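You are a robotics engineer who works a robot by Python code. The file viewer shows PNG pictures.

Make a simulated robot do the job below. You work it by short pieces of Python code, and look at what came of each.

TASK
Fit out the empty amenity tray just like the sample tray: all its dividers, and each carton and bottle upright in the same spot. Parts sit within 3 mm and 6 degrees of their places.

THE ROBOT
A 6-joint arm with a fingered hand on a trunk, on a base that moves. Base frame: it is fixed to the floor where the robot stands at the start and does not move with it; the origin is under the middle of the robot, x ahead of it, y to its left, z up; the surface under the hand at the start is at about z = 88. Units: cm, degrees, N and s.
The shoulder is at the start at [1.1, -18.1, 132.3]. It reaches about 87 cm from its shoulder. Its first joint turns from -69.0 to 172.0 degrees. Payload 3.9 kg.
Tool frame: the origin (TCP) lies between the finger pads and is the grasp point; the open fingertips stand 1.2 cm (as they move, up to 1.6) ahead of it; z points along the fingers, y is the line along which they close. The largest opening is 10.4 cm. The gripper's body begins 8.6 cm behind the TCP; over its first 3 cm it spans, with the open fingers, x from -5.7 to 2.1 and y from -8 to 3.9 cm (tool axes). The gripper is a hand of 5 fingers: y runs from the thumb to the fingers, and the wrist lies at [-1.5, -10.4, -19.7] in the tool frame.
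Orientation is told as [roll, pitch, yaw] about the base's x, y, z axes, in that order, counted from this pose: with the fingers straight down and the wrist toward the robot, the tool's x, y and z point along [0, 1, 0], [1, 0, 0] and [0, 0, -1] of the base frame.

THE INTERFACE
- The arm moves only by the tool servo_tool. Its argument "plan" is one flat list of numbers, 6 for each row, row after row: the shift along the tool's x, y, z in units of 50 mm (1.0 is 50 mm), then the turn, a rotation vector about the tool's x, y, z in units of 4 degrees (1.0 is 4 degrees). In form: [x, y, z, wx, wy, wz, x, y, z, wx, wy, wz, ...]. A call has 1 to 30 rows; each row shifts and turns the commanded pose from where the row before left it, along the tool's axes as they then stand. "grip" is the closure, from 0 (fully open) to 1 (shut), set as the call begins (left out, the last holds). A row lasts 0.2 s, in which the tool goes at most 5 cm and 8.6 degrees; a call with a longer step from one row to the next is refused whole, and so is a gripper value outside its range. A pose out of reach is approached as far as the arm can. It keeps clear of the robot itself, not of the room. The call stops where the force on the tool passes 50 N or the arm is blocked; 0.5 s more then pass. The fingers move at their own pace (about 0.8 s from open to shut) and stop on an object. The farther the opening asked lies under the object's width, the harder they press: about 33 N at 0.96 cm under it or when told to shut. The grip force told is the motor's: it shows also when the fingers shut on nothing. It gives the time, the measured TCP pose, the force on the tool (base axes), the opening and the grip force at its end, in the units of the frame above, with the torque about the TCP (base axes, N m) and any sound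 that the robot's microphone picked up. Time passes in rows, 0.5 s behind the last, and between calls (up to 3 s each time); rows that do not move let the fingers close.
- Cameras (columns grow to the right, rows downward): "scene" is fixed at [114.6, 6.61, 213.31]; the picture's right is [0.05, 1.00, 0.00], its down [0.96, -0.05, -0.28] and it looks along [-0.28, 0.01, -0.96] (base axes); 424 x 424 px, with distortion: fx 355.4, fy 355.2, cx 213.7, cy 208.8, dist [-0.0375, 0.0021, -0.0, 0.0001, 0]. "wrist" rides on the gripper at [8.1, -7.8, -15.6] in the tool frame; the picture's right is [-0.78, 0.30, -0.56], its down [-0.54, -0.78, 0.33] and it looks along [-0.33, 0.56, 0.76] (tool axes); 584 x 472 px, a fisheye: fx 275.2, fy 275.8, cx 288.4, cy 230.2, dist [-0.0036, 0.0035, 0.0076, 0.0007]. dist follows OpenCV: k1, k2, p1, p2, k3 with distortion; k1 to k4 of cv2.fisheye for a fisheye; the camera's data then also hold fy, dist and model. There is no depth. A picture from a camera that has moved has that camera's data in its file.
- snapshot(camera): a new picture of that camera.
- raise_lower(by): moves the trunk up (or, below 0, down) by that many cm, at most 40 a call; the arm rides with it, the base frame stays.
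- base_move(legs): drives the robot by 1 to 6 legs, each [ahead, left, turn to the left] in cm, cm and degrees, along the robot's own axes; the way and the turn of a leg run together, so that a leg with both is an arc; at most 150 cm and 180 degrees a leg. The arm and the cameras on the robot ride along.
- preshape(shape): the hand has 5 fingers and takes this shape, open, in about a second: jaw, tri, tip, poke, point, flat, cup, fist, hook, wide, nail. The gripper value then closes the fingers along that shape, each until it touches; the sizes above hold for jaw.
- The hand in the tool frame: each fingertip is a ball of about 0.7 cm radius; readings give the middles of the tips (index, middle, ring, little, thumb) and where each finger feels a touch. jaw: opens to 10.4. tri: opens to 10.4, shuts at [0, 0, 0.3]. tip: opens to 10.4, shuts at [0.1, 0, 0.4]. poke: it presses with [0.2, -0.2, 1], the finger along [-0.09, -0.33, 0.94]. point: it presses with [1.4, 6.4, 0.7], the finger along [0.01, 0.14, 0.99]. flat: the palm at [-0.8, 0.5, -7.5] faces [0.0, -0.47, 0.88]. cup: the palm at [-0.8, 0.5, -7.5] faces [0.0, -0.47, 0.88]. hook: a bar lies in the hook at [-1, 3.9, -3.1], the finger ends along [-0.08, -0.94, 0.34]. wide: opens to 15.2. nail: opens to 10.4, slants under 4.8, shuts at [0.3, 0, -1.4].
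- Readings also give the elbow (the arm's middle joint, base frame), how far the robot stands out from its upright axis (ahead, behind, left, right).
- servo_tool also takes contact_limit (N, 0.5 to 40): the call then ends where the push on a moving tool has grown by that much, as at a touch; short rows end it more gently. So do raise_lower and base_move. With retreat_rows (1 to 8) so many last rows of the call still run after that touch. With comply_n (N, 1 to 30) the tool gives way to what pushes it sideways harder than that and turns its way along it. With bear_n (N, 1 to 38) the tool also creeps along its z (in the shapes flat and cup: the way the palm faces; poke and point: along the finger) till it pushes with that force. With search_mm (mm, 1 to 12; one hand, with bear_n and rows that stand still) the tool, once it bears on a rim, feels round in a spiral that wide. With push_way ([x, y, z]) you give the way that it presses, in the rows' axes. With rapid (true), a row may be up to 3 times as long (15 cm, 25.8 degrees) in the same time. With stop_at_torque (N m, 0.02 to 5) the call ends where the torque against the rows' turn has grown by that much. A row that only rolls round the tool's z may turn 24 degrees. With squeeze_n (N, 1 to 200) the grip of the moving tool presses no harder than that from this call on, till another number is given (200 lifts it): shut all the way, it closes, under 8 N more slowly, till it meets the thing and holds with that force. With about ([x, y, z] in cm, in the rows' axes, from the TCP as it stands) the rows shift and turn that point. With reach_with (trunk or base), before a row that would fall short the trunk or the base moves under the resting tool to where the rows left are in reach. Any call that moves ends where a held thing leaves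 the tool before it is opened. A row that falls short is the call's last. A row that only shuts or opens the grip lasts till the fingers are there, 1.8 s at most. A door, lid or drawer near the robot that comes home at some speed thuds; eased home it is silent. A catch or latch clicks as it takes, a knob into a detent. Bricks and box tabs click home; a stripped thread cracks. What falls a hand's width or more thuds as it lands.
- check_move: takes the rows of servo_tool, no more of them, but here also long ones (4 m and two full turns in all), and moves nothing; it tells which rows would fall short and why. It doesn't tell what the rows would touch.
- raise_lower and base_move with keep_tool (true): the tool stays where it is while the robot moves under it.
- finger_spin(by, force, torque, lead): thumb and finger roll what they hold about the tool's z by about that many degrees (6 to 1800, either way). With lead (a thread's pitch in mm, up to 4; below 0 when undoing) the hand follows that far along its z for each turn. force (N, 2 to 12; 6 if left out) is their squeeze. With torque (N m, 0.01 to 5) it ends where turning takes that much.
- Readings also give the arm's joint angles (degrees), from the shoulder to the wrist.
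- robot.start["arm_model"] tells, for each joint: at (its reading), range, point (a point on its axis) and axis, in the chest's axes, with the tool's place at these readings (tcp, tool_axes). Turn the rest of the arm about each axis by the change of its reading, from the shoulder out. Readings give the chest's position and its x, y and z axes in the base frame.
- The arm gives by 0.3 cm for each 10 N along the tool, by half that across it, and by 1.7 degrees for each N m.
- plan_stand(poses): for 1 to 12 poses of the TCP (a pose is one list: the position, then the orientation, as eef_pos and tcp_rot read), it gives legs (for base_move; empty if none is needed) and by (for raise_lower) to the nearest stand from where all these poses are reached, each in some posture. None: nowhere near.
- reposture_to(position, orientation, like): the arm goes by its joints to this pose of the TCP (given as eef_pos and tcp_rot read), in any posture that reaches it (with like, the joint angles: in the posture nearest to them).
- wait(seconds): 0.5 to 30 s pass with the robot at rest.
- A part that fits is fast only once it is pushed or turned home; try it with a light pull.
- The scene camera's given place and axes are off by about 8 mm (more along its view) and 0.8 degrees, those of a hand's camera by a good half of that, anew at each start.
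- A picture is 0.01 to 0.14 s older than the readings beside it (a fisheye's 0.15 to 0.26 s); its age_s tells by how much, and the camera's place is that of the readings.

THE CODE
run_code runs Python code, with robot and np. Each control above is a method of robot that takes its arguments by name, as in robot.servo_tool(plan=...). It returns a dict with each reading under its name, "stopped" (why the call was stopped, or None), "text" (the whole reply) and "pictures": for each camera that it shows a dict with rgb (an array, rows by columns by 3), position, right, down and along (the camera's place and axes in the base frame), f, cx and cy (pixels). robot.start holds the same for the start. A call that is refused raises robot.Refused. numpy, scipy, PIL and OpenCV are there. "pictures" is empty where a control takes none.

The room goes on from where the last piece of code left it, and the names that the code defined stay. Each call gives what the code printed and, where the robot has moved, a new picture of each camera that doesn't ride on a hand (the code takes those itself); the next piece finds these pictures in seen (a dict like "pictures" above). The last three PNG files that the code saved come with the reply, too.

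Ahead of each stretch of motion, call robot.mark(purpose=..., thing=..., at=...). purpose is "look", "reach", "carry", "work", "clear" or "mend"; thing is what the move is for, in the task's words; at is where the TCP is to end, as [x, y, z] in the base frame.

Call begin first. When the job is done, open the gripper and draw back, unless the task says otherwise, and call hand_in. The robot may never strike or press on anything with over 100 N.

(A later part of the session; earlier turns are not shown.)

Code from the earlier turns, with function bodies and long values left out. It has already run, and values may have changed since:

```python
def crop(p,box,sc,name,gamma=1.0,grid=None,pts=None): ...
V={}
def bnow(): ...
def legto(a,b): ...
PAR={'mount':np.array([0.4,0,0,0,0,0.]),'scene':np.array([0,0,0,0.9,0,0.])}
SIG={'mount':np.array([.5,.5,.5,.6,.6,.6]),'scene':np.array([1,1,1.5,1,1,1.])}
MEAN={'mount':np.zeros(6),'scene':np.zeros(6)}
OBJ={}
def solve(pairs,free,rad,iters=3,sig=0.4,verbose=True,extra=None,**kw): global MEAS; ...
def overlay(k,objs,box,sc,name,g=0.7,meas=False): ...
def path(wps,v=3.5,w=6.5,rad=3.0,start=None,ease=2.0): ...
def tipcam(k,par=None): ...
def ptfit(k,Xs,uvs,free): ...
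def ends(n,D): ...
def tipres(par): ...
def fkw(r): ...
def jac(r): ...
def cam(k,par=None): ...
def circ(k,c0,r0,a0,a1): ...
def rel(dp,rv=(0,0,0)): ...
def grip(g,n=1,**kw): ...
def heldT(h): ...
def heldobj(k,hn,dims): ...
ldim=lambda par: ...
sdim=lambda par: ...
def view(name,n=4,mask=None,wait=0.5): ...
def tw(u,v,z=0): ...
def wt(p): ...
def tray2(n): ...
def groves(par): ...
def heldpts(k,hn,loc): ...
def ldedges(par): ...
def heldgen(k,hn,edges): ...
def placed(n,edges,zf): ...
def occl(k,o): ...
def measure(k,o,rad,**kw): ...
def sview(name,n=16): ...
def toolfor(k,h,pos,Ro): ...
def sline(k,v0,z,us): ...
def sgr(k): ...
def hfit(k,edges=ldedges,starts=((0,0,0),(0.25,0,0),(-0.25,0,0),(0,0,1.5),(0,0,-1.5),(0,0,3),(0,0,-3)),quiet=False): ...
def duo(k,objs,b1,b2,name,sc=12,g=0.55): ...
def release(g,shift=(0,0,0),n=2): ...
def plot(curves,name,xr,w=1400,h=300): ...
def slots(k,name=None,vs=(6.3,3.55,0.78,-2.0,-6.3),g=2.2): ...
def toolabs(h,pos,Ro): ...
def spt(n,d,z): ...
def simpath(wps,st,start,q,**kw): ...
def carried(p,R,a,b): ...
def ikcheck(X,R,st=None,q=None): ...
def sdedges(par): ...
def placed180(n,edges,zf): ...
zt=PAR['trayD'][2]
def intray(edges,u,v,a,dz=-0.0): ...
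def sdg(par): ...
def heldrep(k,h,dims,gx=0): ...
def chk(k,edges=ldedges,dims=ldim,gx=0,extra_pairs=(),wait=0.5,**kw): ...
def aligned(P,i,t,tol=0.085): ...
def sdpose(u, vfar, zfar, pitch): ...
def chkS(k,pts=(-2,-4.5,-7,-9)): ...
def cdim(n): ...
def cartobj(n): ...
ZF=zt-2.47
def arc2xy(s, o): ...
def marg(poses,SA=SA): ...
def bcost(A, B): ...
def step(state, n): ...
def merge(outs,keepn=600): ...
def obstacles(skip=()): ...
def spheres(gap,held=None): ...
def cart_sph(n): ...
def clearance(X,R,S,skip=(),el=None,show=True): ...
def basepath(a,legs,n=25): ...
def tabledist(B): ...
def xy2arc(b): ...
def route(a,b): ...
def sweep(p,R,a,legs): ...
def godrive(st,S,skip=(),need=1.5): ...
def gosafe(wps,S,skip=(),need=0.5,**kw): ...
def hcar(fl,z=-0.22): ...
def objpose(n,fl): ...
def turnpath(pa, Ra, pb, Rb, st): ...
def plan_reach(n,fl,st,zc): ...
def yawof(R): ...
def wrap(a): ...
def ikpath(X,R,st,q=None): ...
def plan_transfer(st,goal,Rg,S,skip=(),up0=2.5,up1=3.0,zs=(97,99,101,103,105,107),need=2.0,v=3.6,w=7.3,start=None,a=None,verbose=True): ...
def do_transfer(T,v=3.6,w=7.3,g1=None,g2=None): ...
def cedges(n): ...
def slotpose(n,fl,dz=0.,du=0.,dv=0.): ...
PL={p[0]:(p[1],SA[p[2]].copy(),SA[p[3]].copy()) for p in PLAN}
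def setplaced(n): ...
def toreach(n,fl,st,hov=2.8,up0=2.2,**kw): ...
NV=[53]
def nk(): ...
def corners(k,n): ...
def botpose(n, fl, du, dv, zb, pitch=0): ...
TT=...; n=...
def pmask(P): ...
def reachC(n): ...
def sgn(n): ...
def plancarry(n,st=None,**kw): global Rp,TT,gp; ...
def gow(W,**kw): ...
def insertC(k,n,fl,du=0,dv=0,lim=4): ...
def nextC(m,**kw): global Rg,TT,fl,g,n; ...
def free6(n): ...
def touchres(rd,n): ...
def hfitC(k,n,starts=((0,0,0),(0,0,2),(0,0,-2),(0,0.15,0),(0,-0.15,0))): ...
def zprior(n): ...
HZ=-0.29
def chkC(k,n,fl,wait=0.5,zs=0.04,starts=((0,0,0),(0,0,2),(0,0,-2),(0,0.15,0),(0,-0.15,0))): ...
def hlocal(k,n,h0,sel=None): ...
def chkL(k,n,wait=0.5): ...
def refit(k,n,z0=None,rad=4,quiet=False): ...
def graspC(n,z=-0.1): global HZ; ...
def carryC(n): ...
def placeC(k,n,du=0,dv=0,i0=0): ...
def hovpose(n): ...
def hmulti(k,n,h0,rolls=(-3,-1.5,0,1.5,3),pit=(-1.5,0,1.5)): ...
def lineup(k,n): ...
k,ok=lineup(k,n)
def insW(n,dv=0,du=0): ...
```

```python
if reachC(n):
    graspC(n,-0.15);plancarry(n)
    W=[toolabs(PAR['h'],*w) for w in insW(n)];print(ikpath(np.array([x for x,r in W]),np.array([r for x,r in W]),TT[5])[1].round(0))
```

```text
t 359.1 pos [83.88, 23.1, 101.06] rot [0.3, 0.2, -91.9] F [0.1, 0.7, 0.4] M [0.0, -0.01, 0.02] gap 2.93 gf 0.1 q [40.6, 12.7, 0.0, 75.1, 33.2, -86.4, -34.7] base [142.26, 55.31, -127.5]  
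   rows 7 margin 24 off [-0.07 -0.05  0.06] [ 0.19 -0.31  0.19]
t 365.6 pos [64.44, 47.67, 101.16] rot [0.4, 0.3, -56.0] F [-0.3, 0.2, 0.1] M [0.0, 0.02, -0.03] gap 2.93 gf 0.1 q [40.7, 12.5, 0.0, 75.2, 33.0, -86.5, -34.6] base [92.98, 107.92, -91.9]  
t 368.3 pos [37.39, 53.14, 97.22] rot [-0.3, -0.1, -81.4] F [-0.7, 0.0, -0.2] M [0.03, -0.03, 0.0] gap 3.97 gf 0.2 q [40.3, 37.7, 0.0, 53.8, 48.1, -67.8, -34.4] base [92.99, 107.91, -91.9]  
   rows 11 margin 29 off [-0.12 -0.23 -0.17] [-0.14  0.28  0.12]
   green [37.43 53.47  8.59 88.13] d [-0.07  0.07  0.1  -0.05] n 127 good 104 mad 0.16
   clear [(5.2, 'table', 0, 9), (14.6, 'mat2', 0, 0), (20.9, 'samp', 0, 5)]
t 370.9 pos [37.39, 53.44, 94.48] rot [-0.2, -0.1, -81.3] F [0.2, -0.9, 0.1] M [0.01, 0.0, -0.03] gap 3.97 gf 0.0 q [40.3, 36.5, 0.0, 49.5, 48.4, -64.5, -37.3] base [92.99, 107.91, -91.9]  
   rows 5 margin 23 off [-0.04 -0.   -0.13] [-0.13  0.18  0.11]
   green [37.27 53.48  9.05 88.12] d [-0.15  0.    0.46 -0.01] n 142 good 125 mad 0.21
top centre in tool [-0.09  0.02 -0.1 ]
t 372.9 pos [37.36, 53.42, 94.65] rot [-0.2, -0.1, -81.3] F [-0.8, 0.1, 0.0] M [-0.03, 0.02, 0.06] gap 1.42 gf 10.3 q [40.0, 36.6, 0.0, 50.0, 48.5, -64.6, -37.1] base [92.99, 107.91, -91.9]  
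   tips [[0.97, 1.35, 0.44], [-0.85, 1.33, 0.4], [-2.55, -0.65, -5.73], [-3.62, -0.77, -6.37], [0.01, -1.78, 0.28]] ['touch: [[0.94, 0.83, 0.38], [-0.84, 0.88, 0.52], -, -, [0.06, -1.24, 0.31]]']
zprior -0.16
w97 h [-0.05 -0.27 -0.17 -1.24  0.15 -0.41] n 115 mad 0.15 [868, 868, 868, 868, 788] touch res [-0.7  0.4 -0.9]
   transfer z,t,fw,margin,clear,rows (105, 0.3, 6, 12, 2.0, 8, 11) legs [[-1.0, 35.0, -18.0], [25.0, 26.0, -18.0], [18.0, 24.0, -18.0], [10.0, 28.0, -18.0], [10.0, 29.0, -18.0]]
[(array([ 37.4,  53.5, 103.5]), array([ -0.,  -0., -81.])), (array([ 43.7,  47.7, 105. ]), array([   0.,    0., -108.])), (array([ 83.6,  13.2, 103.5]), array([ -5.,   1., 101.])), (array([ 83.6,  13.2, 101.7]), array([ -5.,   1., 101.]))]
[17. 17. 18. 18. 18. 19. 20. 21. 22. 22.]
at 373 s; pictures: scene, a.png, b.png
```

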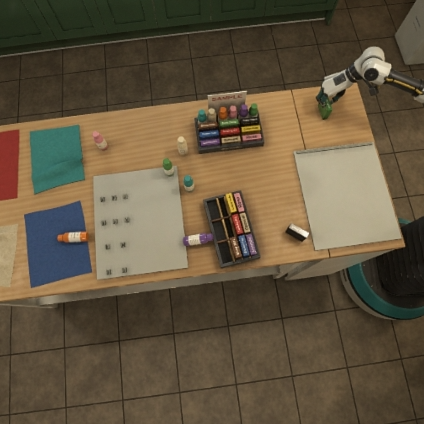

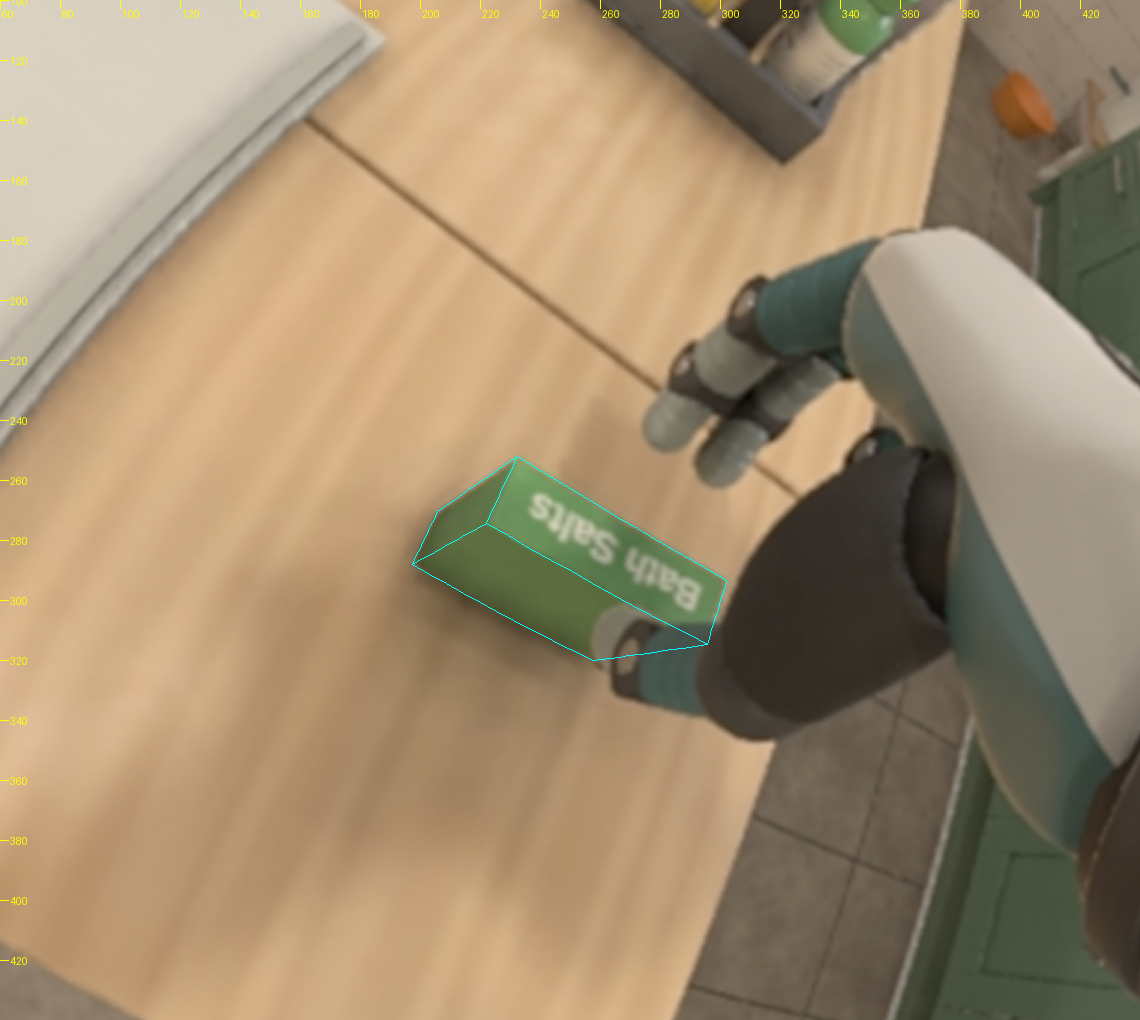

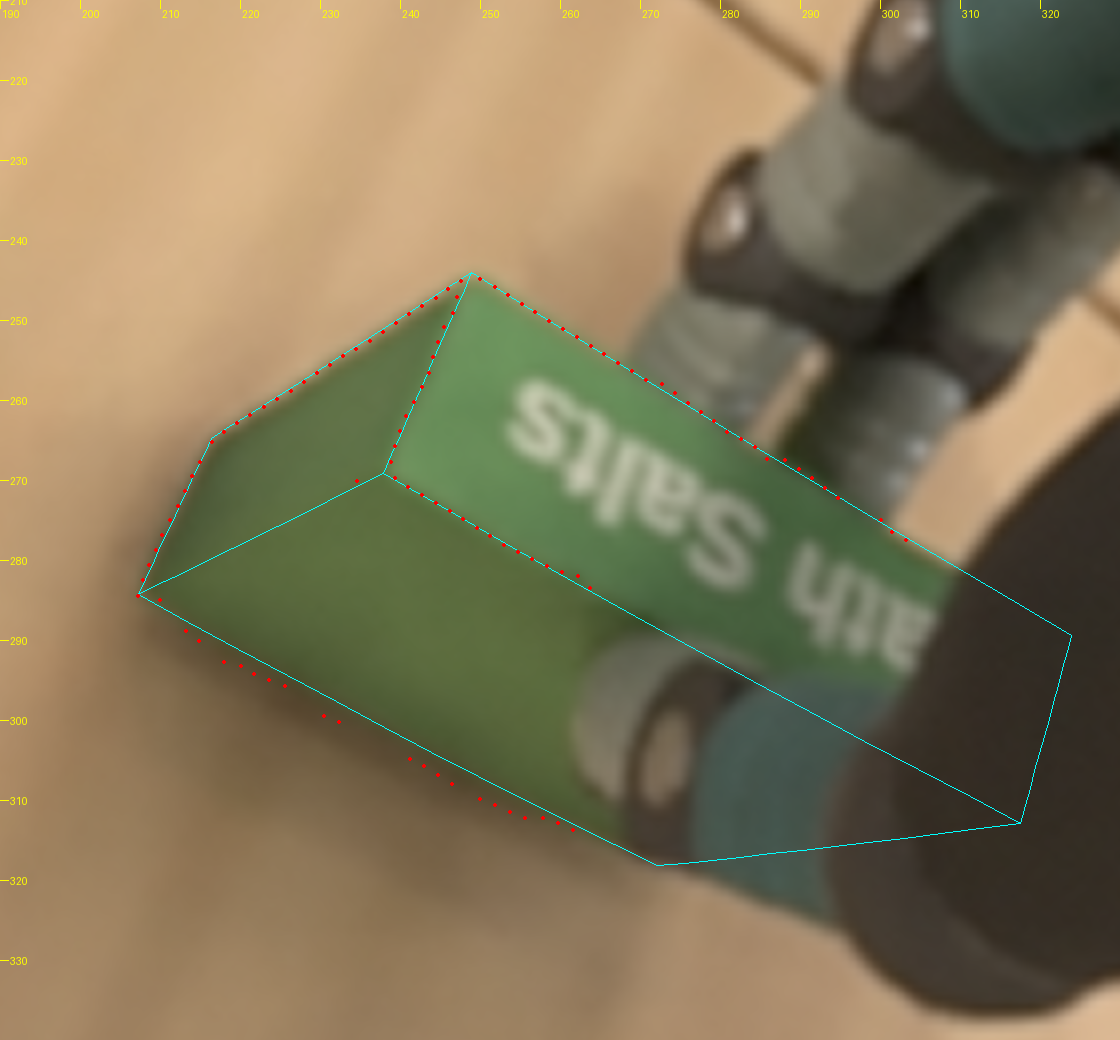

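```python
_route=route
def route(a,b):
    legs=_route(a,b)
    if len(legs)<=2: return legs
    a=np.array(a[:3],float);b=np.array(b[:3],float);(s0,o0),(s1,o1)=xy2arc(a),xy2arc(b);dh=(b[2]-a[2]+180)%360-180;bs=[]
    for t in np.arange(0.2,0.81,0.1):
      for bump in(0,2,4,7,10):
        for th in np.arange(0.1,1.01,0.15):
            m=np.r_[arc2xy(s0+t*(s1-s0),o0+t*(o1-o0)+bump),a[2]+th*dh];l=[legto(a,m),legto(m,b)]
            if tabledist(basepath(a,l)).min()>min(33,o0-0.3,o1-0.3): bs.append((sum(np.hypot(*x[:2]) for x in l)+10*abs(th-t),l))
    return min(bs,key=lambda x:x[0])[1] if bs else legs
_rc={}
_route2=route
def route(a,b):
    key=tuple(np.round(np.r_[a[:3],b[:3]],1))
    if key not in _rc: _rc[key]=_route2(a,b)
    return _rc[key]
plancarry(n);print(tabledist(basepath(bnow(),TT[2])).min())
```

```text
transfer z,t,fw,margin,clear,rows (105, 0.3, 6, 12, 2.0, 8, 11) legs [[-1.0, 30.0, -50.0], [20.0, 119.0, -41.0]]
[(array([ 37.4,  53.5, 103.5]), array([ -0.,  -0., -81.])), (array([ 43.7,  47.7, 105. ]), array([   0.,    0., -108.])), (array([ 83.6,  13.2, 103.5]), array([ -5.,   1., 101.])), (array([ 83.6,  13.2, 101.7]), array([ -5.,   1., 101.]))]
31.903425931810474
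at 373 s; pictures: none, as the robot has not moved
```

```python
k=carryC(n)
hmulti(k,n,PAR['h'],rolls=(-2,0,2,4),pit=(-1.5,0,1.5));corners(k,n);overlay(k,['h'+k],(195,225,315,325),9,'b.png',g=0.55)
```

```text
t 375.5 pos [43.78, 47.66, 105.21] rot [0.1, 0.3, -107.6] F [0.3, -0.2, -1.1] M [-0.01, -0.02, -0.02] gap 1.38 gf 10.2 q [44.8, 25.8, 0.0, 65.8, 16.6, -75.6, 4.5] base [92.99, 107.92, -91.9]  
   rows 8 margin 26 off [ 0.09 -0.    0.21] [ 0.26 -0.19 -0.05]
t 384.3 pos [76.69, 29.36, 105.12] rot [0.1, 0.3, 161.7] F [0.2, 0.1, -0.9] M [-0.01, 0.0, -0.05] gap 1.28 gf 10.1 q [44.7, 25.7, 0.0, 65.9, 16.3, -75.6, 4.9] base [137.05, -20.03, 177.8]  
t 387.4 pos [83.6, 13.3, 101.68] rot [-5.4, 1.3, 101.1] F [-0.1, 0.1, -0.5] M [0.01, -0.01, -0.02] gap 1.21 gf 9.3 q [38.2, -2.6, 0.0, 71.7, -39.2, -103.0, 65.0] base [137.05, -20.02, 177.8]  
   rows 11 margin 12 off [-0.02  0.06 -0.06] [-0.06 -0.26  0.04]
w98 local h [-0.04 -0.33 -0.16 -2.41  0.46 -0.88] n 126 mad 0.18 1038
  view [ 0.12 -0.11 -0.06  0.02 -0.03 -0.  ] 380 mad 0.19 F [0.24, -0.26, -0.92]
  top [ -0.4   -0.15 101.84] bottom [ 0.18 -0.03 95.23] tilt about u,v / yaw [ 1.  -5.   0.5]
   [[-3.26, -1.04, 94.91], [-3.28, 0.93, 94.95]]
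   [[3.63, -0.99, 95.51], [3.61, 0.98, 95.55]]
    1036 [-0.04 -0.34 -0.17 -2.46  0.45 -0.79]
    756 [-0.03 -0.35 -0.16 -1.09  0.63 -0.49]
   [[-3.26, -1.04, 94.91], [-3.27, 0.93, 94.95]]
   [[3.63, -0.99, 95.52], [3.61, 0.98, 95.55]]
at 388 s; pictures: scene, a.png, b.png
```

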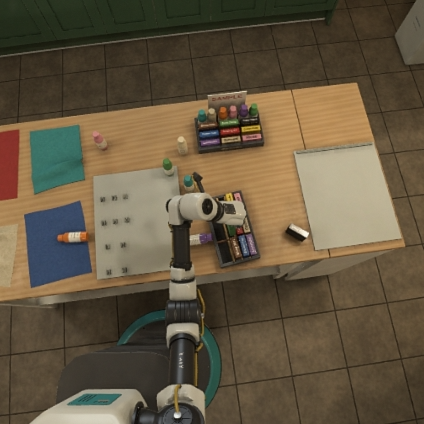

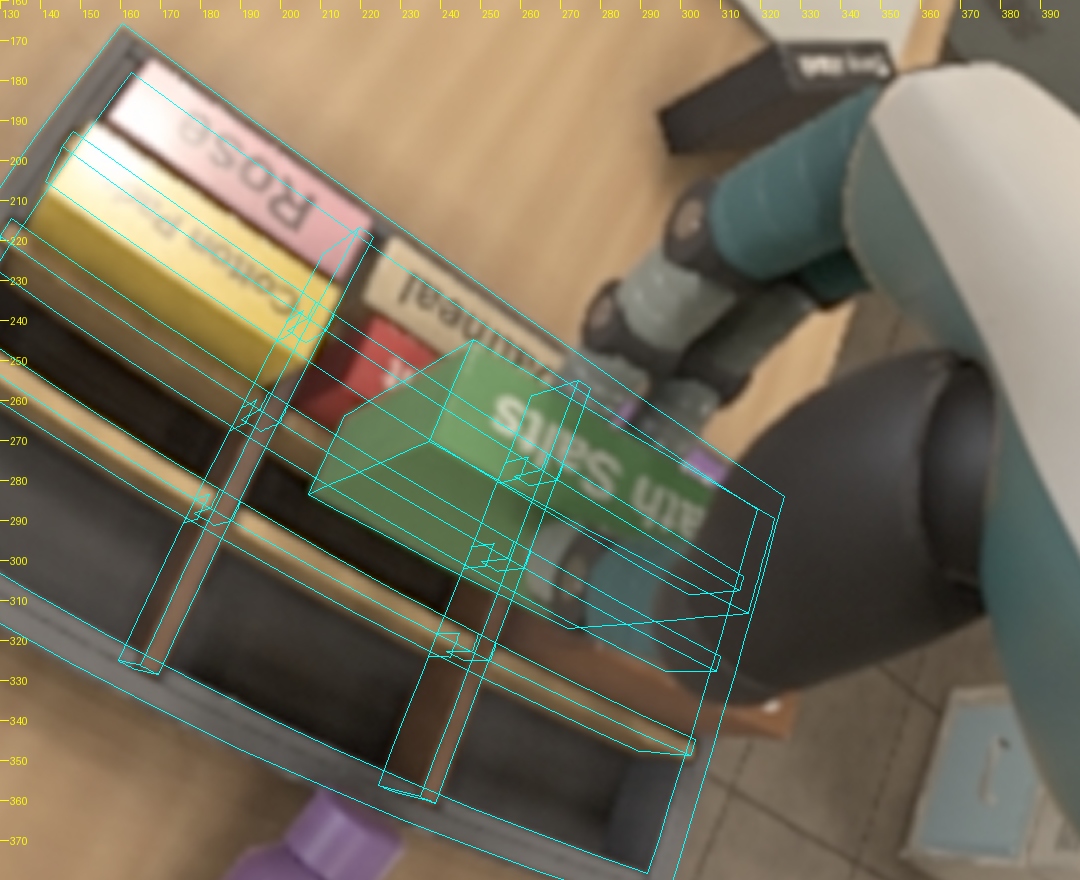

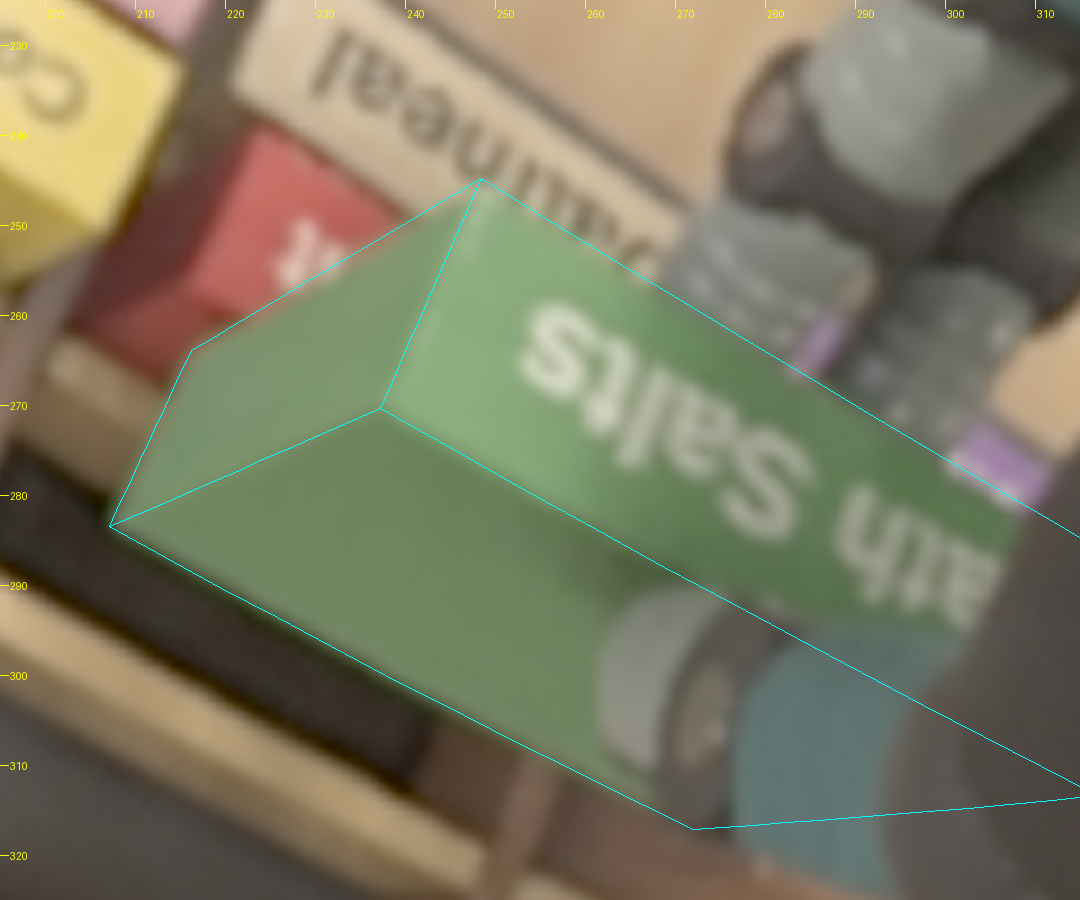

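```python
k,ok=lineup(k,n);print(ok)
if ok and placeC(k,n,i0=1): nextC('black')
```

```text
t 389.7 pos [83.58, 13.44, 98.6] rot [-5.2, 2.4, 100.5] F [0.3, -0.1, -0.5] M [-0.01, 0.01, 0.04] gap 1.21 gf 10.3 q [36.8, -1.9, 0.0, 68.5, -37.2, -99.7, 68.3] base [137.05, -20.02, 177.8]  
   margin 12 off [ 0.09 -0.03 -0.01]
w99 local h [-0.03 -0.34 -0.16 -2.33  0.59 -0.63] n 116 mad 0.16 1034
  view [ 0.07 -0.13 -0.03  0.04  0.09  0.01] 404 mad 0.27 F [0.12, -0.19, -0.72]
  top [-0.46  0.01 98.76] bottom [ 0.05  0.01 92.14] tilt about u,v / yaw [ 0.  -4.5 -0.2]
   [[-3.4, -0.96, 91.87], [-3.39, 1.01, 91.87]]
   [[3.49, -0.98, 92.41], [3.5, 0.99, 92.41]]
True
t 391.4 pos [83.51, 13.46, 98.19] rot [-5.6, 2.5, 100.5] F [1.1, 0.1, 1.5] M [0.04, 0.06, 0.01] gap 1.51 gf 10.2 q [36.9, -1.9, 0.0, 67.6, -37.0, -99.5, 68.5] base [137.05, -20.02, 177.8] STOP stopped in row 3: the force on the tool changed by as much as was asked; the commanded pose now lies on the row's line, as far along as the tool got
   margin 16 off [-0.41 -0.11  2.68]
w100 local h [-0.09 -0.31 -0.19 -2.21  1.45  2.32] n 68 mad 0.10 627
  view [-0.04 -0.03  0.08 -0.04 -0.08  0.06] 412 mad 0.20 F [0.98, -0.02, 2.48]
  top [-0.38  0.07 98.33] bottom [ 0.11  0.02 91.72] tilt about u,v / yaw [-0.3 -4.3 -3.1]
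   [[-3.38, -0.78, 91.46], [-3.27, 1.19, 91.46]]
   [[3.5, -1.15, 91.97], [3.61, 0.82, 91.97]]
NOT DOWN
at 392 s; pictures: scene, a.png
```

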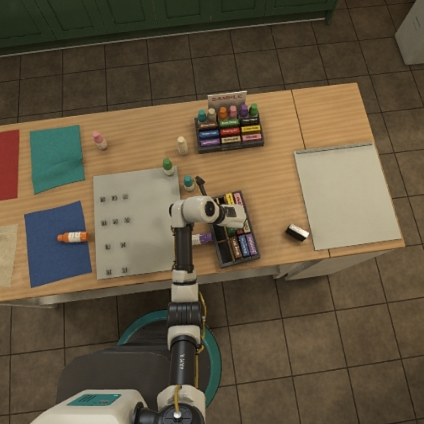

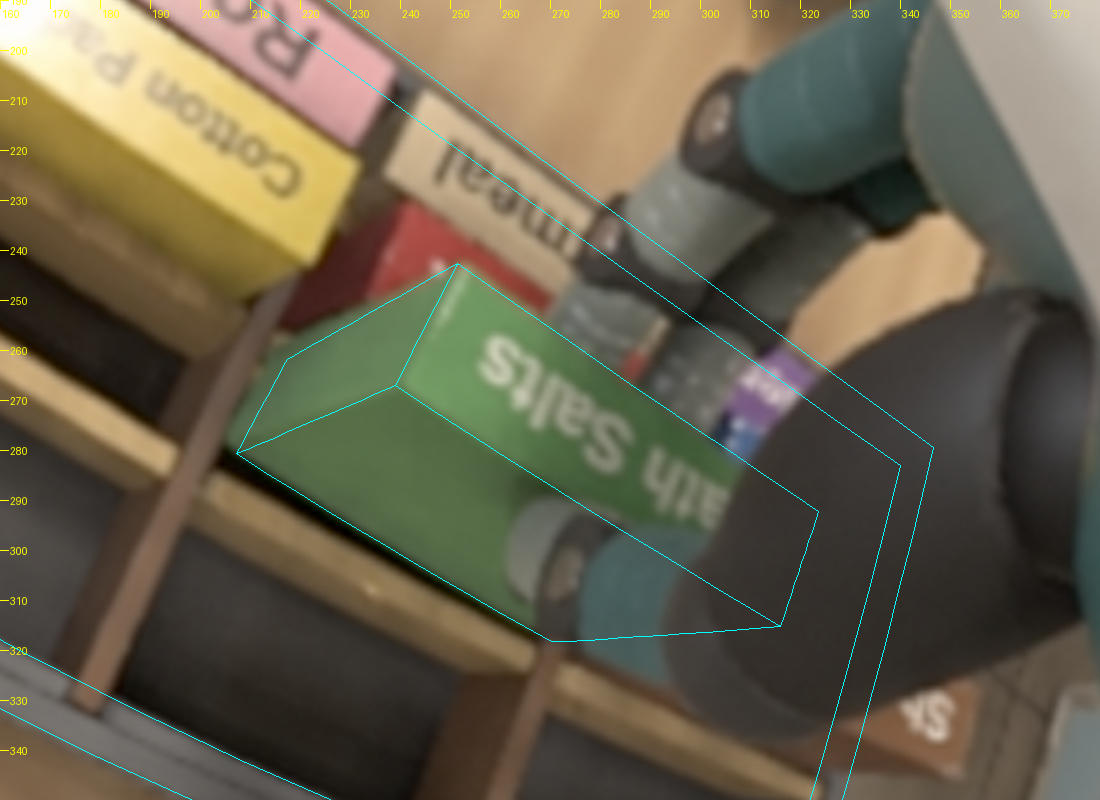

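```python
k='w%d'%NV[0];hmulti(k,n,PAR['h'],rolls=(-2,0,2),pit=(0,2,4));corners(k,n)
overlay(k,['h'+k,'D2','D3','E1','E2'],(195,225,315,325),10,'b.png',g=0.55)
```

```text
1107 [-0.08 -0.31 -0.2  -2.33  4.37  1.61]
    739 [-0.06 -0.28 -0.2   0.59  4.17  0.52]
    719 [-0.03 -0.3  -0.2   0.21  5.97  0.57]
    691 [-0.1  -0.27 -0.2   0.7   2.88  0.66]
    687 [-0.08 -0.3  -0.2  -3.11  4.14  1.51]
   [[-3.73, -0.8, 91.63], [-3.64, 1.17, 91.63]]
   [[3.17, -1.09, 91.79], [3.26, 0.87, 91.79]]
at 392 s; pictures: b.png
```

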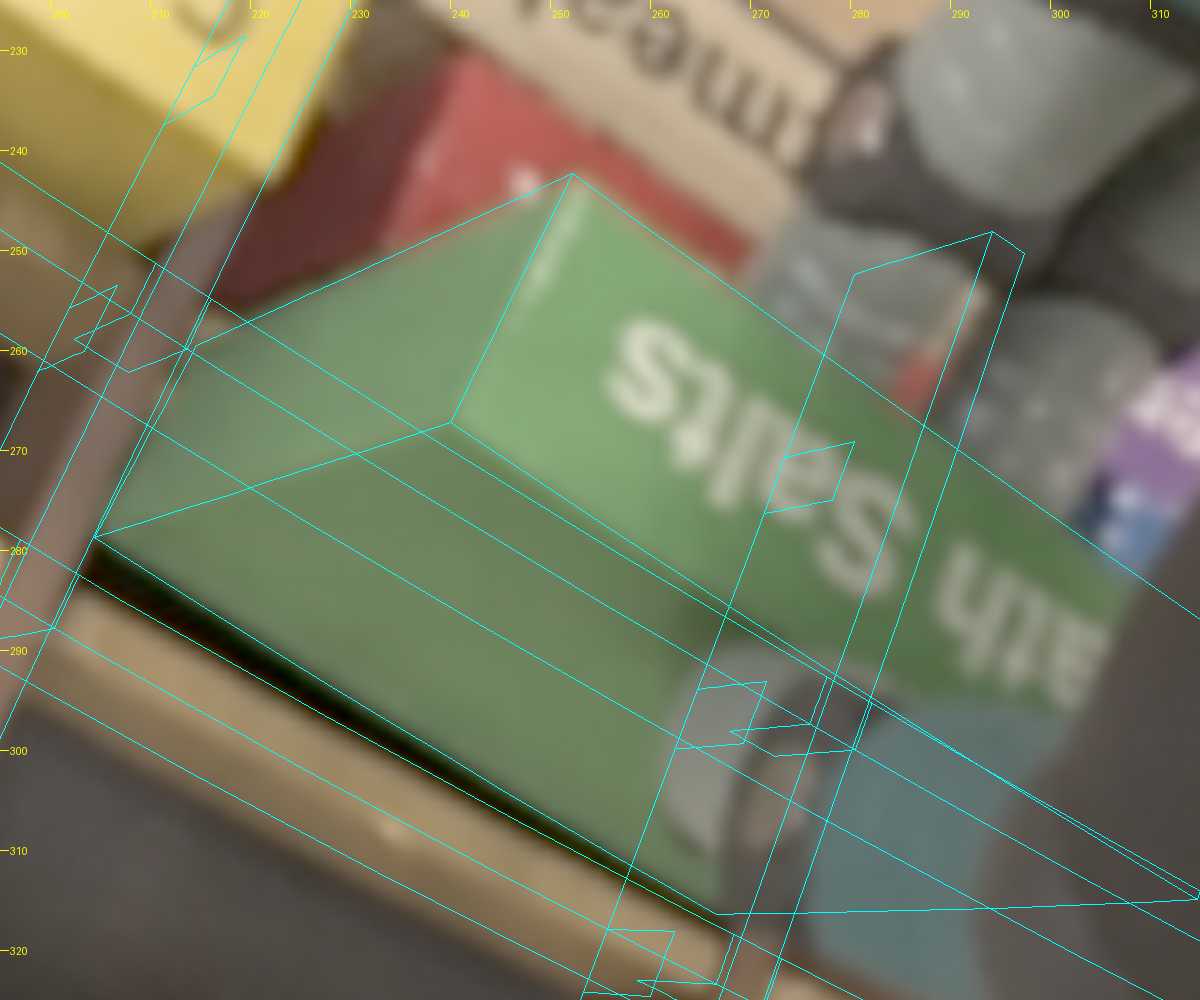

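```python
robot.mark(purpose='mend',thing='green carton',at=[float(x) for x in toolabs(PAR['h'],*slotpose(n,0))[0]])
gow([toolfor(k,PAR['h'],*botpose(n,0,a,0,z,p)) for a,z,p in [(-0.1,zt+0.45,2.2),(0.1,zt+0.45,3.5)]])
k=nk();b_,e=chkL(k,n);hmulti(k,n,PAR['h'],rolls=(-1.5,0,1.5),pit=(-2,0));corners(k,n)
overlay(k,['h'+k],(195,225,315,325),10,'b.png',g=0.55)
```

```text
t 392.7 pos [83.6, 13.36, 98.27] rot [-7.8, 2.2, 103.0] F [-0.2, -0.5, 0.1] M [0.01, 0.05, -0.03] gap 1.42 gf 10.0 q [37.1, -2.2, 0.0, 67.0, -37.9, -99.4, 65.5] base [137.05, -20.02, 177.8]  
   margin 16 off [-0.16 -0.02 -0.03]
w101 local h [-0.11 -0.3  -0.18 -2.69  5.03  3.  ] n 106 mad 0.09 941
  view [ 0.14 -0.11  0.16  0.04 -0.05  0.03] 396 mad 0.23 F [-0.43, 0.14, 0.38]
  top [-0.2  -0.05 98.66] bottom [ 0.13  0.03 92.03] tilt about u,v / yaw [ 0.7 -2.9 -1.4]
   [[-3.34, -0.87, 91.84], [-3.29, 1.1, 91.87]]
   [[3.56, -1.04, 92.19], [3.61, 0.93, 92.22]]
    1095 [-0.07 -0.3  -0.18 -2.84  6.99  2.25]
    859 [-0.14 -0.3  -0.18 -2.55  3.34  3.61]
    789 [-0.1  -0.29 -0.18  0.14  5.03  2.53]
    532 [-0.14 -0.31 -0.17 -5.28  3.39  4.15]
   [[-3.6, -0.91, 91.95], [-3.58, 1.06, 91.98]]
   [[3.31, -0.99, 92.06], [3.33, 0.98, 92.09]]
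at 393 s; pictures: scene, b.png
```

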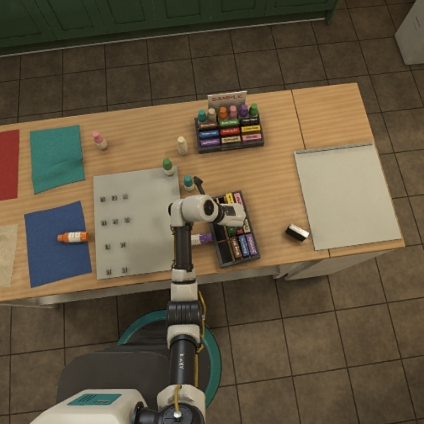

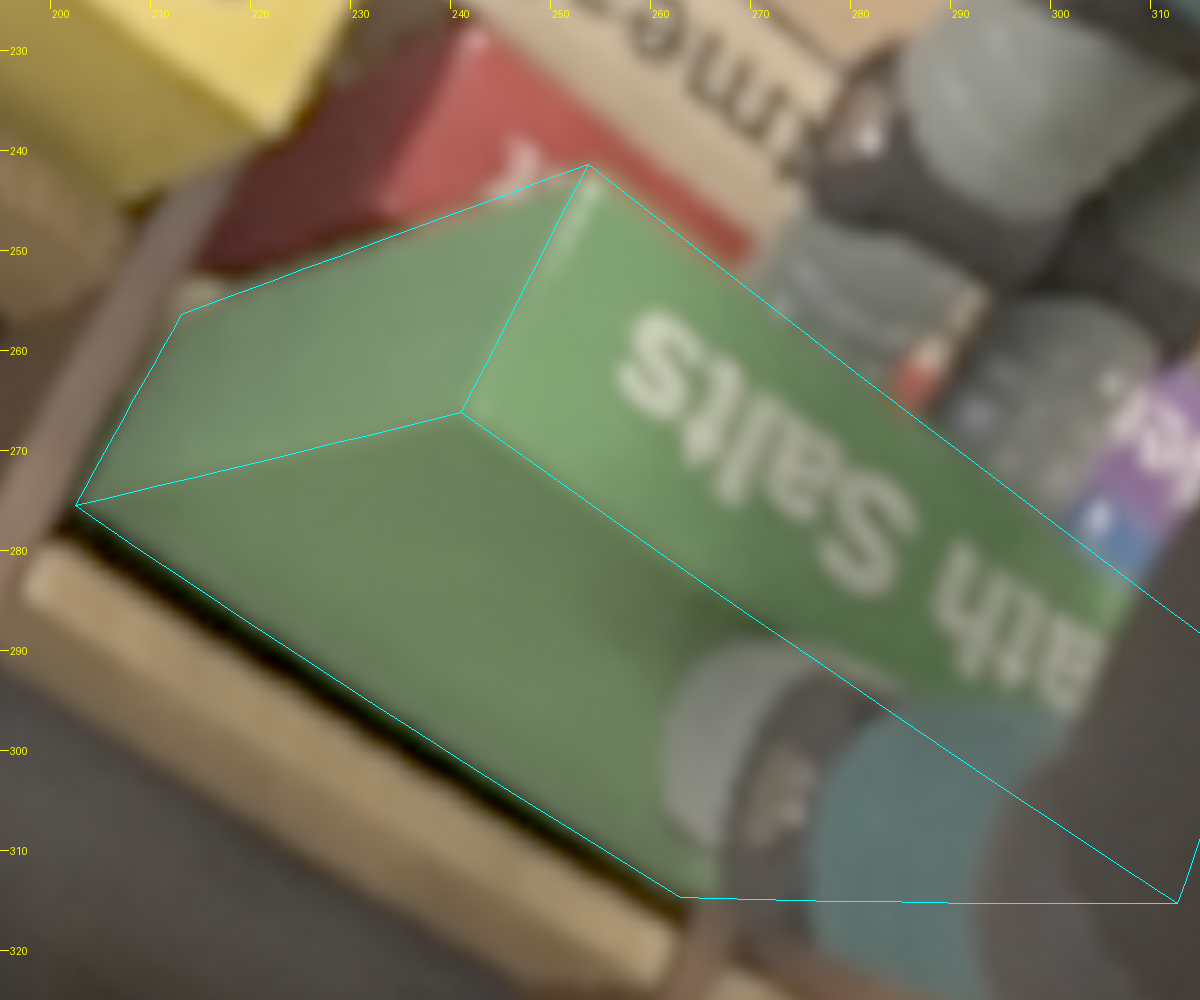

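```python
st_=[(0.08,zt+0.42,2),(0.1,zt+0.25,2.3),(0.1,zt-0.02,2.3),(0.02,zt-0.08,2.3),(-0.06,zt-0.15,2),(-0.06,zt-0.5,1.5),(-0.04,zt-0.95,0.7),(0,zt-1.5,0.2),(0,zt-2.05,0),(0,ZF+0.05,0)]
r=gow([toolfor(k,PAR['h'],*botpose(n,0,a,0,z,p)) for a,z,p in st_],contact_limit=4)
k=nk();b_,e=chkL(k,n);hmulti(k,n,PAR['h'],rolls=(-1.5,0,1.5),pit=(-2,0,2));corners(k,n)
overlay(k,['h'+k],(195,225,315,325),10,'b.png',g=0.55)
```

```text
t 394.5 pos [83.77, 13.44, 98.09] rot [-8.6, 3.0, 103.7] F [0.1, 0.4, 1.7] M [-0.04, 0.06, -0.01] gap 1.42 gf 9.9 q [37.5, -1.8, 0.0, 66.6, -36.9, -99.8, 64.3] base [137.05, -20.02, 177.8] STOP stopped in row 4: the force on the tool changed by as much as was asked; the commanded pose now lies on the row's line, as far along as the tool got
   margin 16 off [-0.1  -0.07  2.71]
w102 local h [-0.13 -0.31 -0.18 -3.7   8.63  1.54] n 135 mad 0.13 1112
  view [ 0.13 -0.05 -0.03  0.06  0.11  0.01] 408 mad 0.19 F [0.03, 0.19, 0.61]
  top [-0.11  0.01 98.33] bottom [-0.11  0.1  91.69] tilt about u,v / yaw [0.8 0.1 0.8]
   [[-3.55, -0.94, 91.68], [-3.58, 1.03, 91.7]]
   [[3.36, -0.84, 91.67], [3.33, 1.13, 91.7]]
    1094 [-0.13 -0.31 -0.19 -3.69  8.62  1.51]
    990 [-0.12 -0.3  -0.17 -3.59  9.61  0.83]
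    914 [-0.15 -0.31 -0.18 -3.61  7.73  1.88]
    855 [-0.1  -0.3  -0.17 -3.67 10.4   0.48]
   [[-3.55, -0.94, 91.68], [-3.58, 1.03, 91.71]]
   [[3.36, -0.84, 91.68], [3.33, 1.13, 91.7]]
at 395 s; pictures: scene, b.png
```

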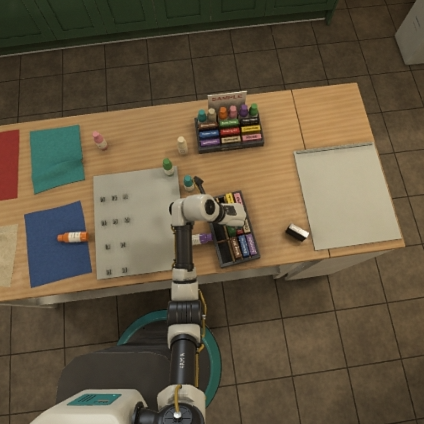

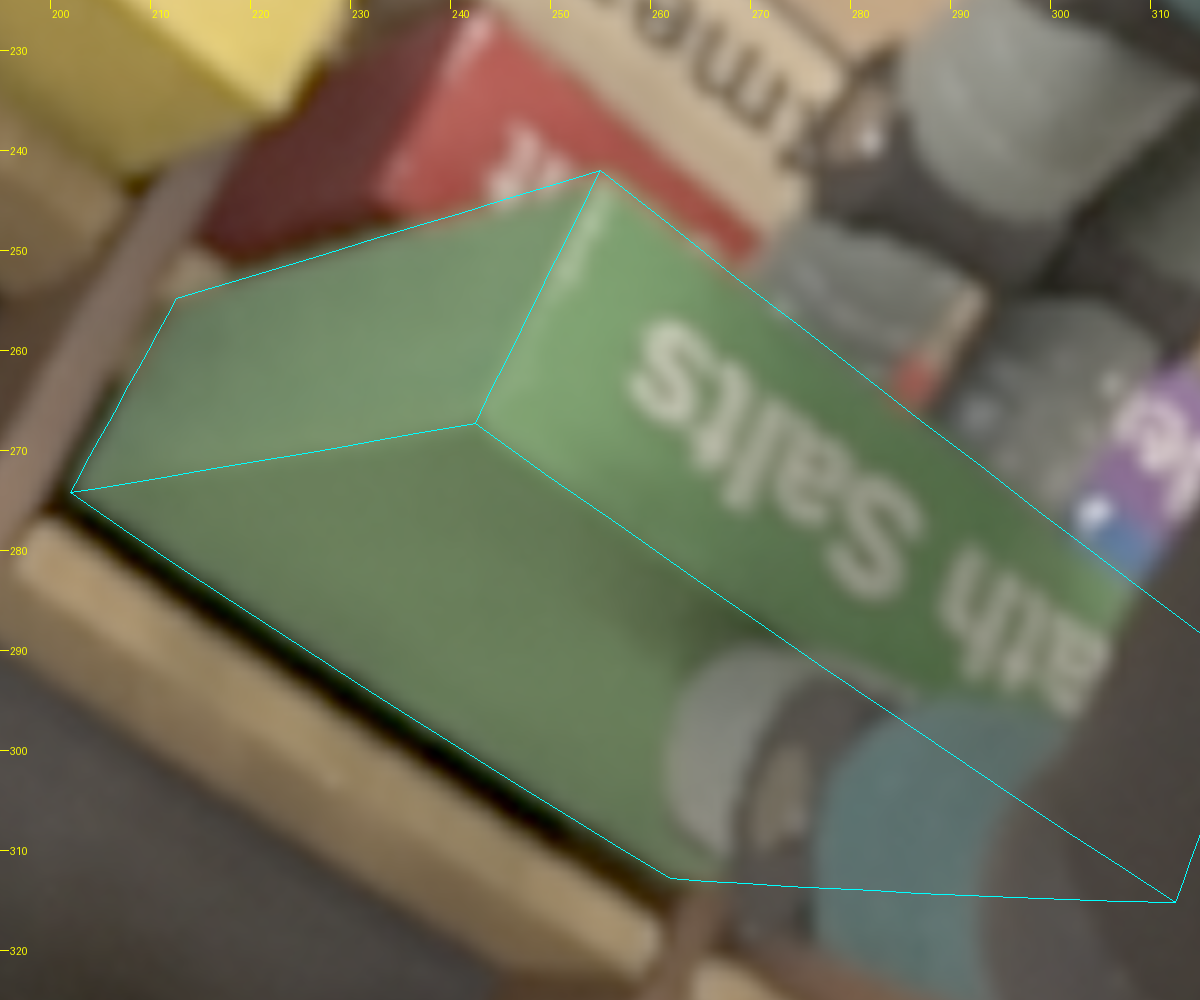

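```python
st_=[(-0.05,0.03,zt+0.36,0.5),(0.0,-0.11,zt+0.36,1),(0.0,-0.11,zt+0.34,1),(0.0,-0.11,zt+0.1,1),(0.0,-0.11,zt-0.15,1),(-0.03,-0.1,zt-0.5,0.7),(-0.03,-0.08,zt-0.95,0.3),(0,-0.05,zt-1.5,0),(0,-0.04,zt-2.0,0),(0,-0.04,ZF+0.12,0)]
r=gow([toolfor(k,PAR['h'],*botpose(n,0,a,dv,z,p)) for a,dv,z,p in st_],contact_limit=4)
k=nk();b_,e=chkL(k,n);hmulti(k,n,PAR['h'],rolls=(-1.5,0,1.5),pit=(-2,0,2));corners(k,n)
overlay(k,['h'+k],(195,225,315,325),10,'b.png',g=0.55)
```

```text
t 397.1 pos [83.76, 13.36, 97.52] rot [-9.1, 3.9, 102.8] F [-1.0, 0.9, 1.2] M [0.0, -0.04, 0.05] gap 1.42 gf 9.5 q [38.0, -1.6, 0.0, 65.0, -36.2, -100.0, 65.2] base [137.05, -20.02, 177.8] STOP stopped in row 8: the force on the tool changed by as much as was asked; the commanded pose now lies on the row's line, as far along as the tool got
   margin 15 off [-0.09 -0.05  1.9 ]
w103 local h [-0.1  -0.32 -0.18 -4.24  9.09 -0.33] n 97 mad 0.24 576
  view [ 0.06 -0.06  0.06  0.04  0.13  0.06] 420 mad 0.26 F [-0.87, 0.0, 1.02]
  top [-0.15 -0.03 97.76] bottom [-0.13  0.01 91.13] tilt about u,v / yaw [ 0.3 -0.2  1.9]
   [[-3.55, -1.09, 91.11], [-3.62, 0.88, 91.12]]
   [[3.35, -0.85, 91.13], [3.29, 1.12, 91.14]]
    623 [-0.12 -0.38 -0.14 -3.26  9.17  1.21]
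    525 [-0.12 -0.36 -0.14 -2.89  9.04  0.  ]
    524 [-0.15 -0.31 -0.17 -3.98  7.15 -0.64]
    524 [-0.11 -0.33 -0.16 -4.18  9.07 -0.95]
    497 [-0.18 -0.35 -0.16 -2.67  6.24  0.91]
    439 [-0.05 -0.33 -0.18 -4.3  10.9  -1.24]
    430 [-0.19 -0.31 -0.17 -5.67  5.63  0.07]
    427 [-0.11 -0.31 -0.17 -5.82  8.99 -1.11]
    380 [-0.06 -0.31 -0.18 -5.95 10.35 -1.46]
   [[-3.56, -1.15, 91.1], [-3.57, 0.82, 91.08]]
   [[3.35, -1.11, 91.12], [3.34, 0.86, 91.1]]
at 398 s; pictures: scene, b.png
```

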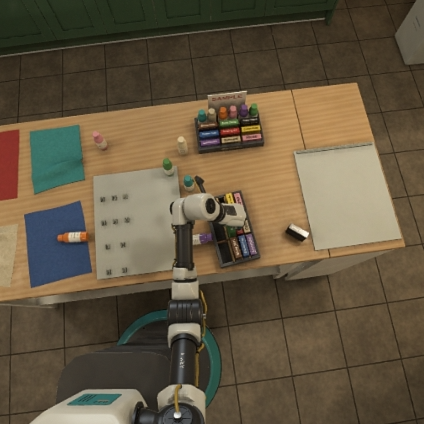

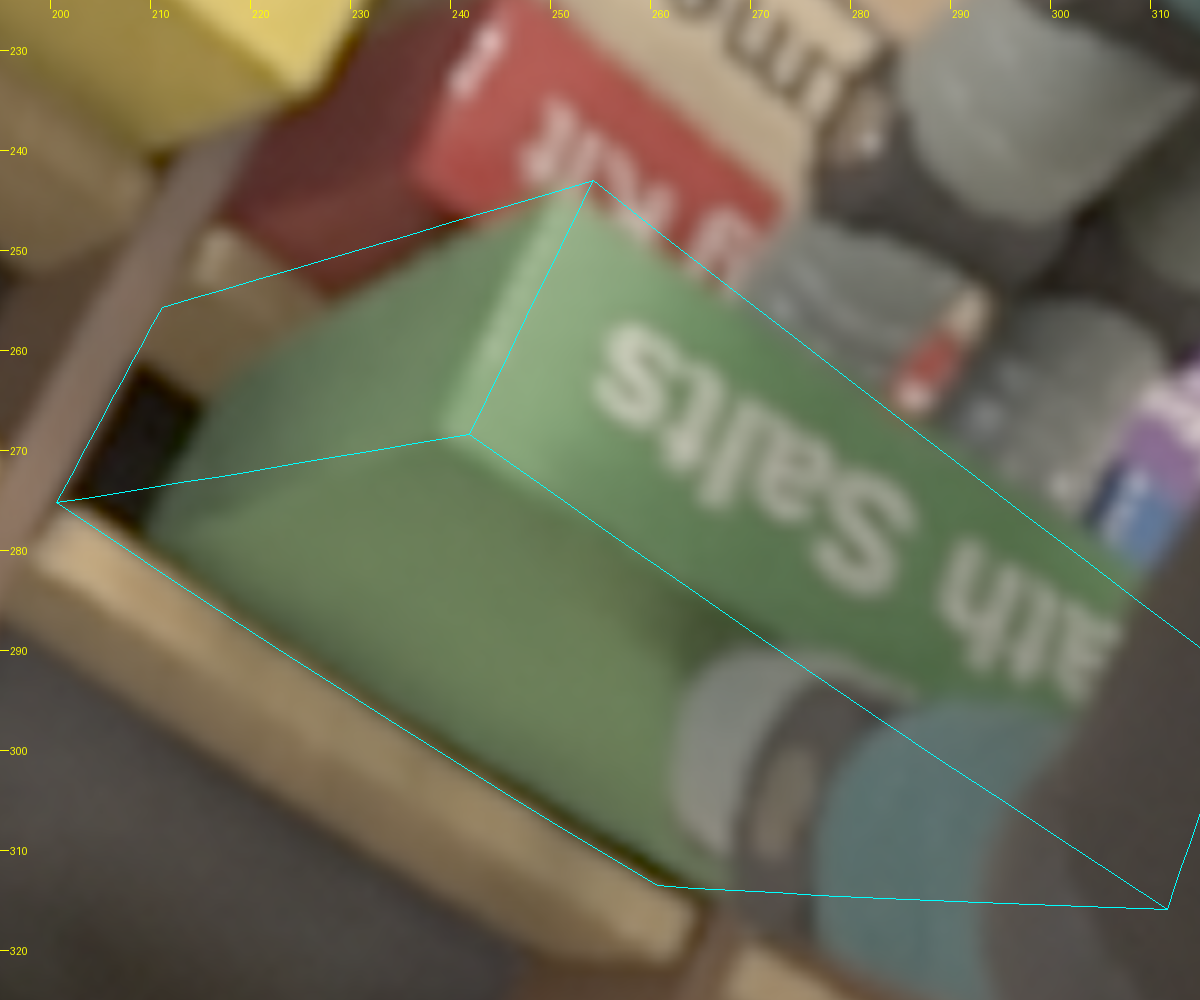

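```python
hmulti(k,n,[-0.08,-0.32,-0.17,-3.5,0,1.5],rolls=(-1.5,0,1.5),pit=(-3,-1,1,3));corners(k,n)
overlay(k,['h'+k,'D2','D3','E1','E2'],(195,225,335,345),9,'b.png',g=0.55)
sview('s103');crop(V['s103'],(195,180,275,275),9,'a.png',0.7,10)
```

```text
929 [-0.09 -0.29 -0.18 -3.69  0.97  1.4 ]
    787 [-0.08 -0.29 -0.19 -1.96  0.91  1.34]
    756 [-0.08 -0.31 -0.18 -2.34  1.06  2.06]
    609 [-0.14 -0.28 -0.19 -3.3  -2.55  2.46]
    575 [-0.14 -0.31 -0.19 -2.05 -2.36  3.18]
   [[-2.62, -1.0, 90.69], [-2.63, 0.97, 90.69]]
   [[4.22, -0.95, 91.7], [4.2, 1.02, 91.7]]
at 398 s; pictures: b.png, a.png
```

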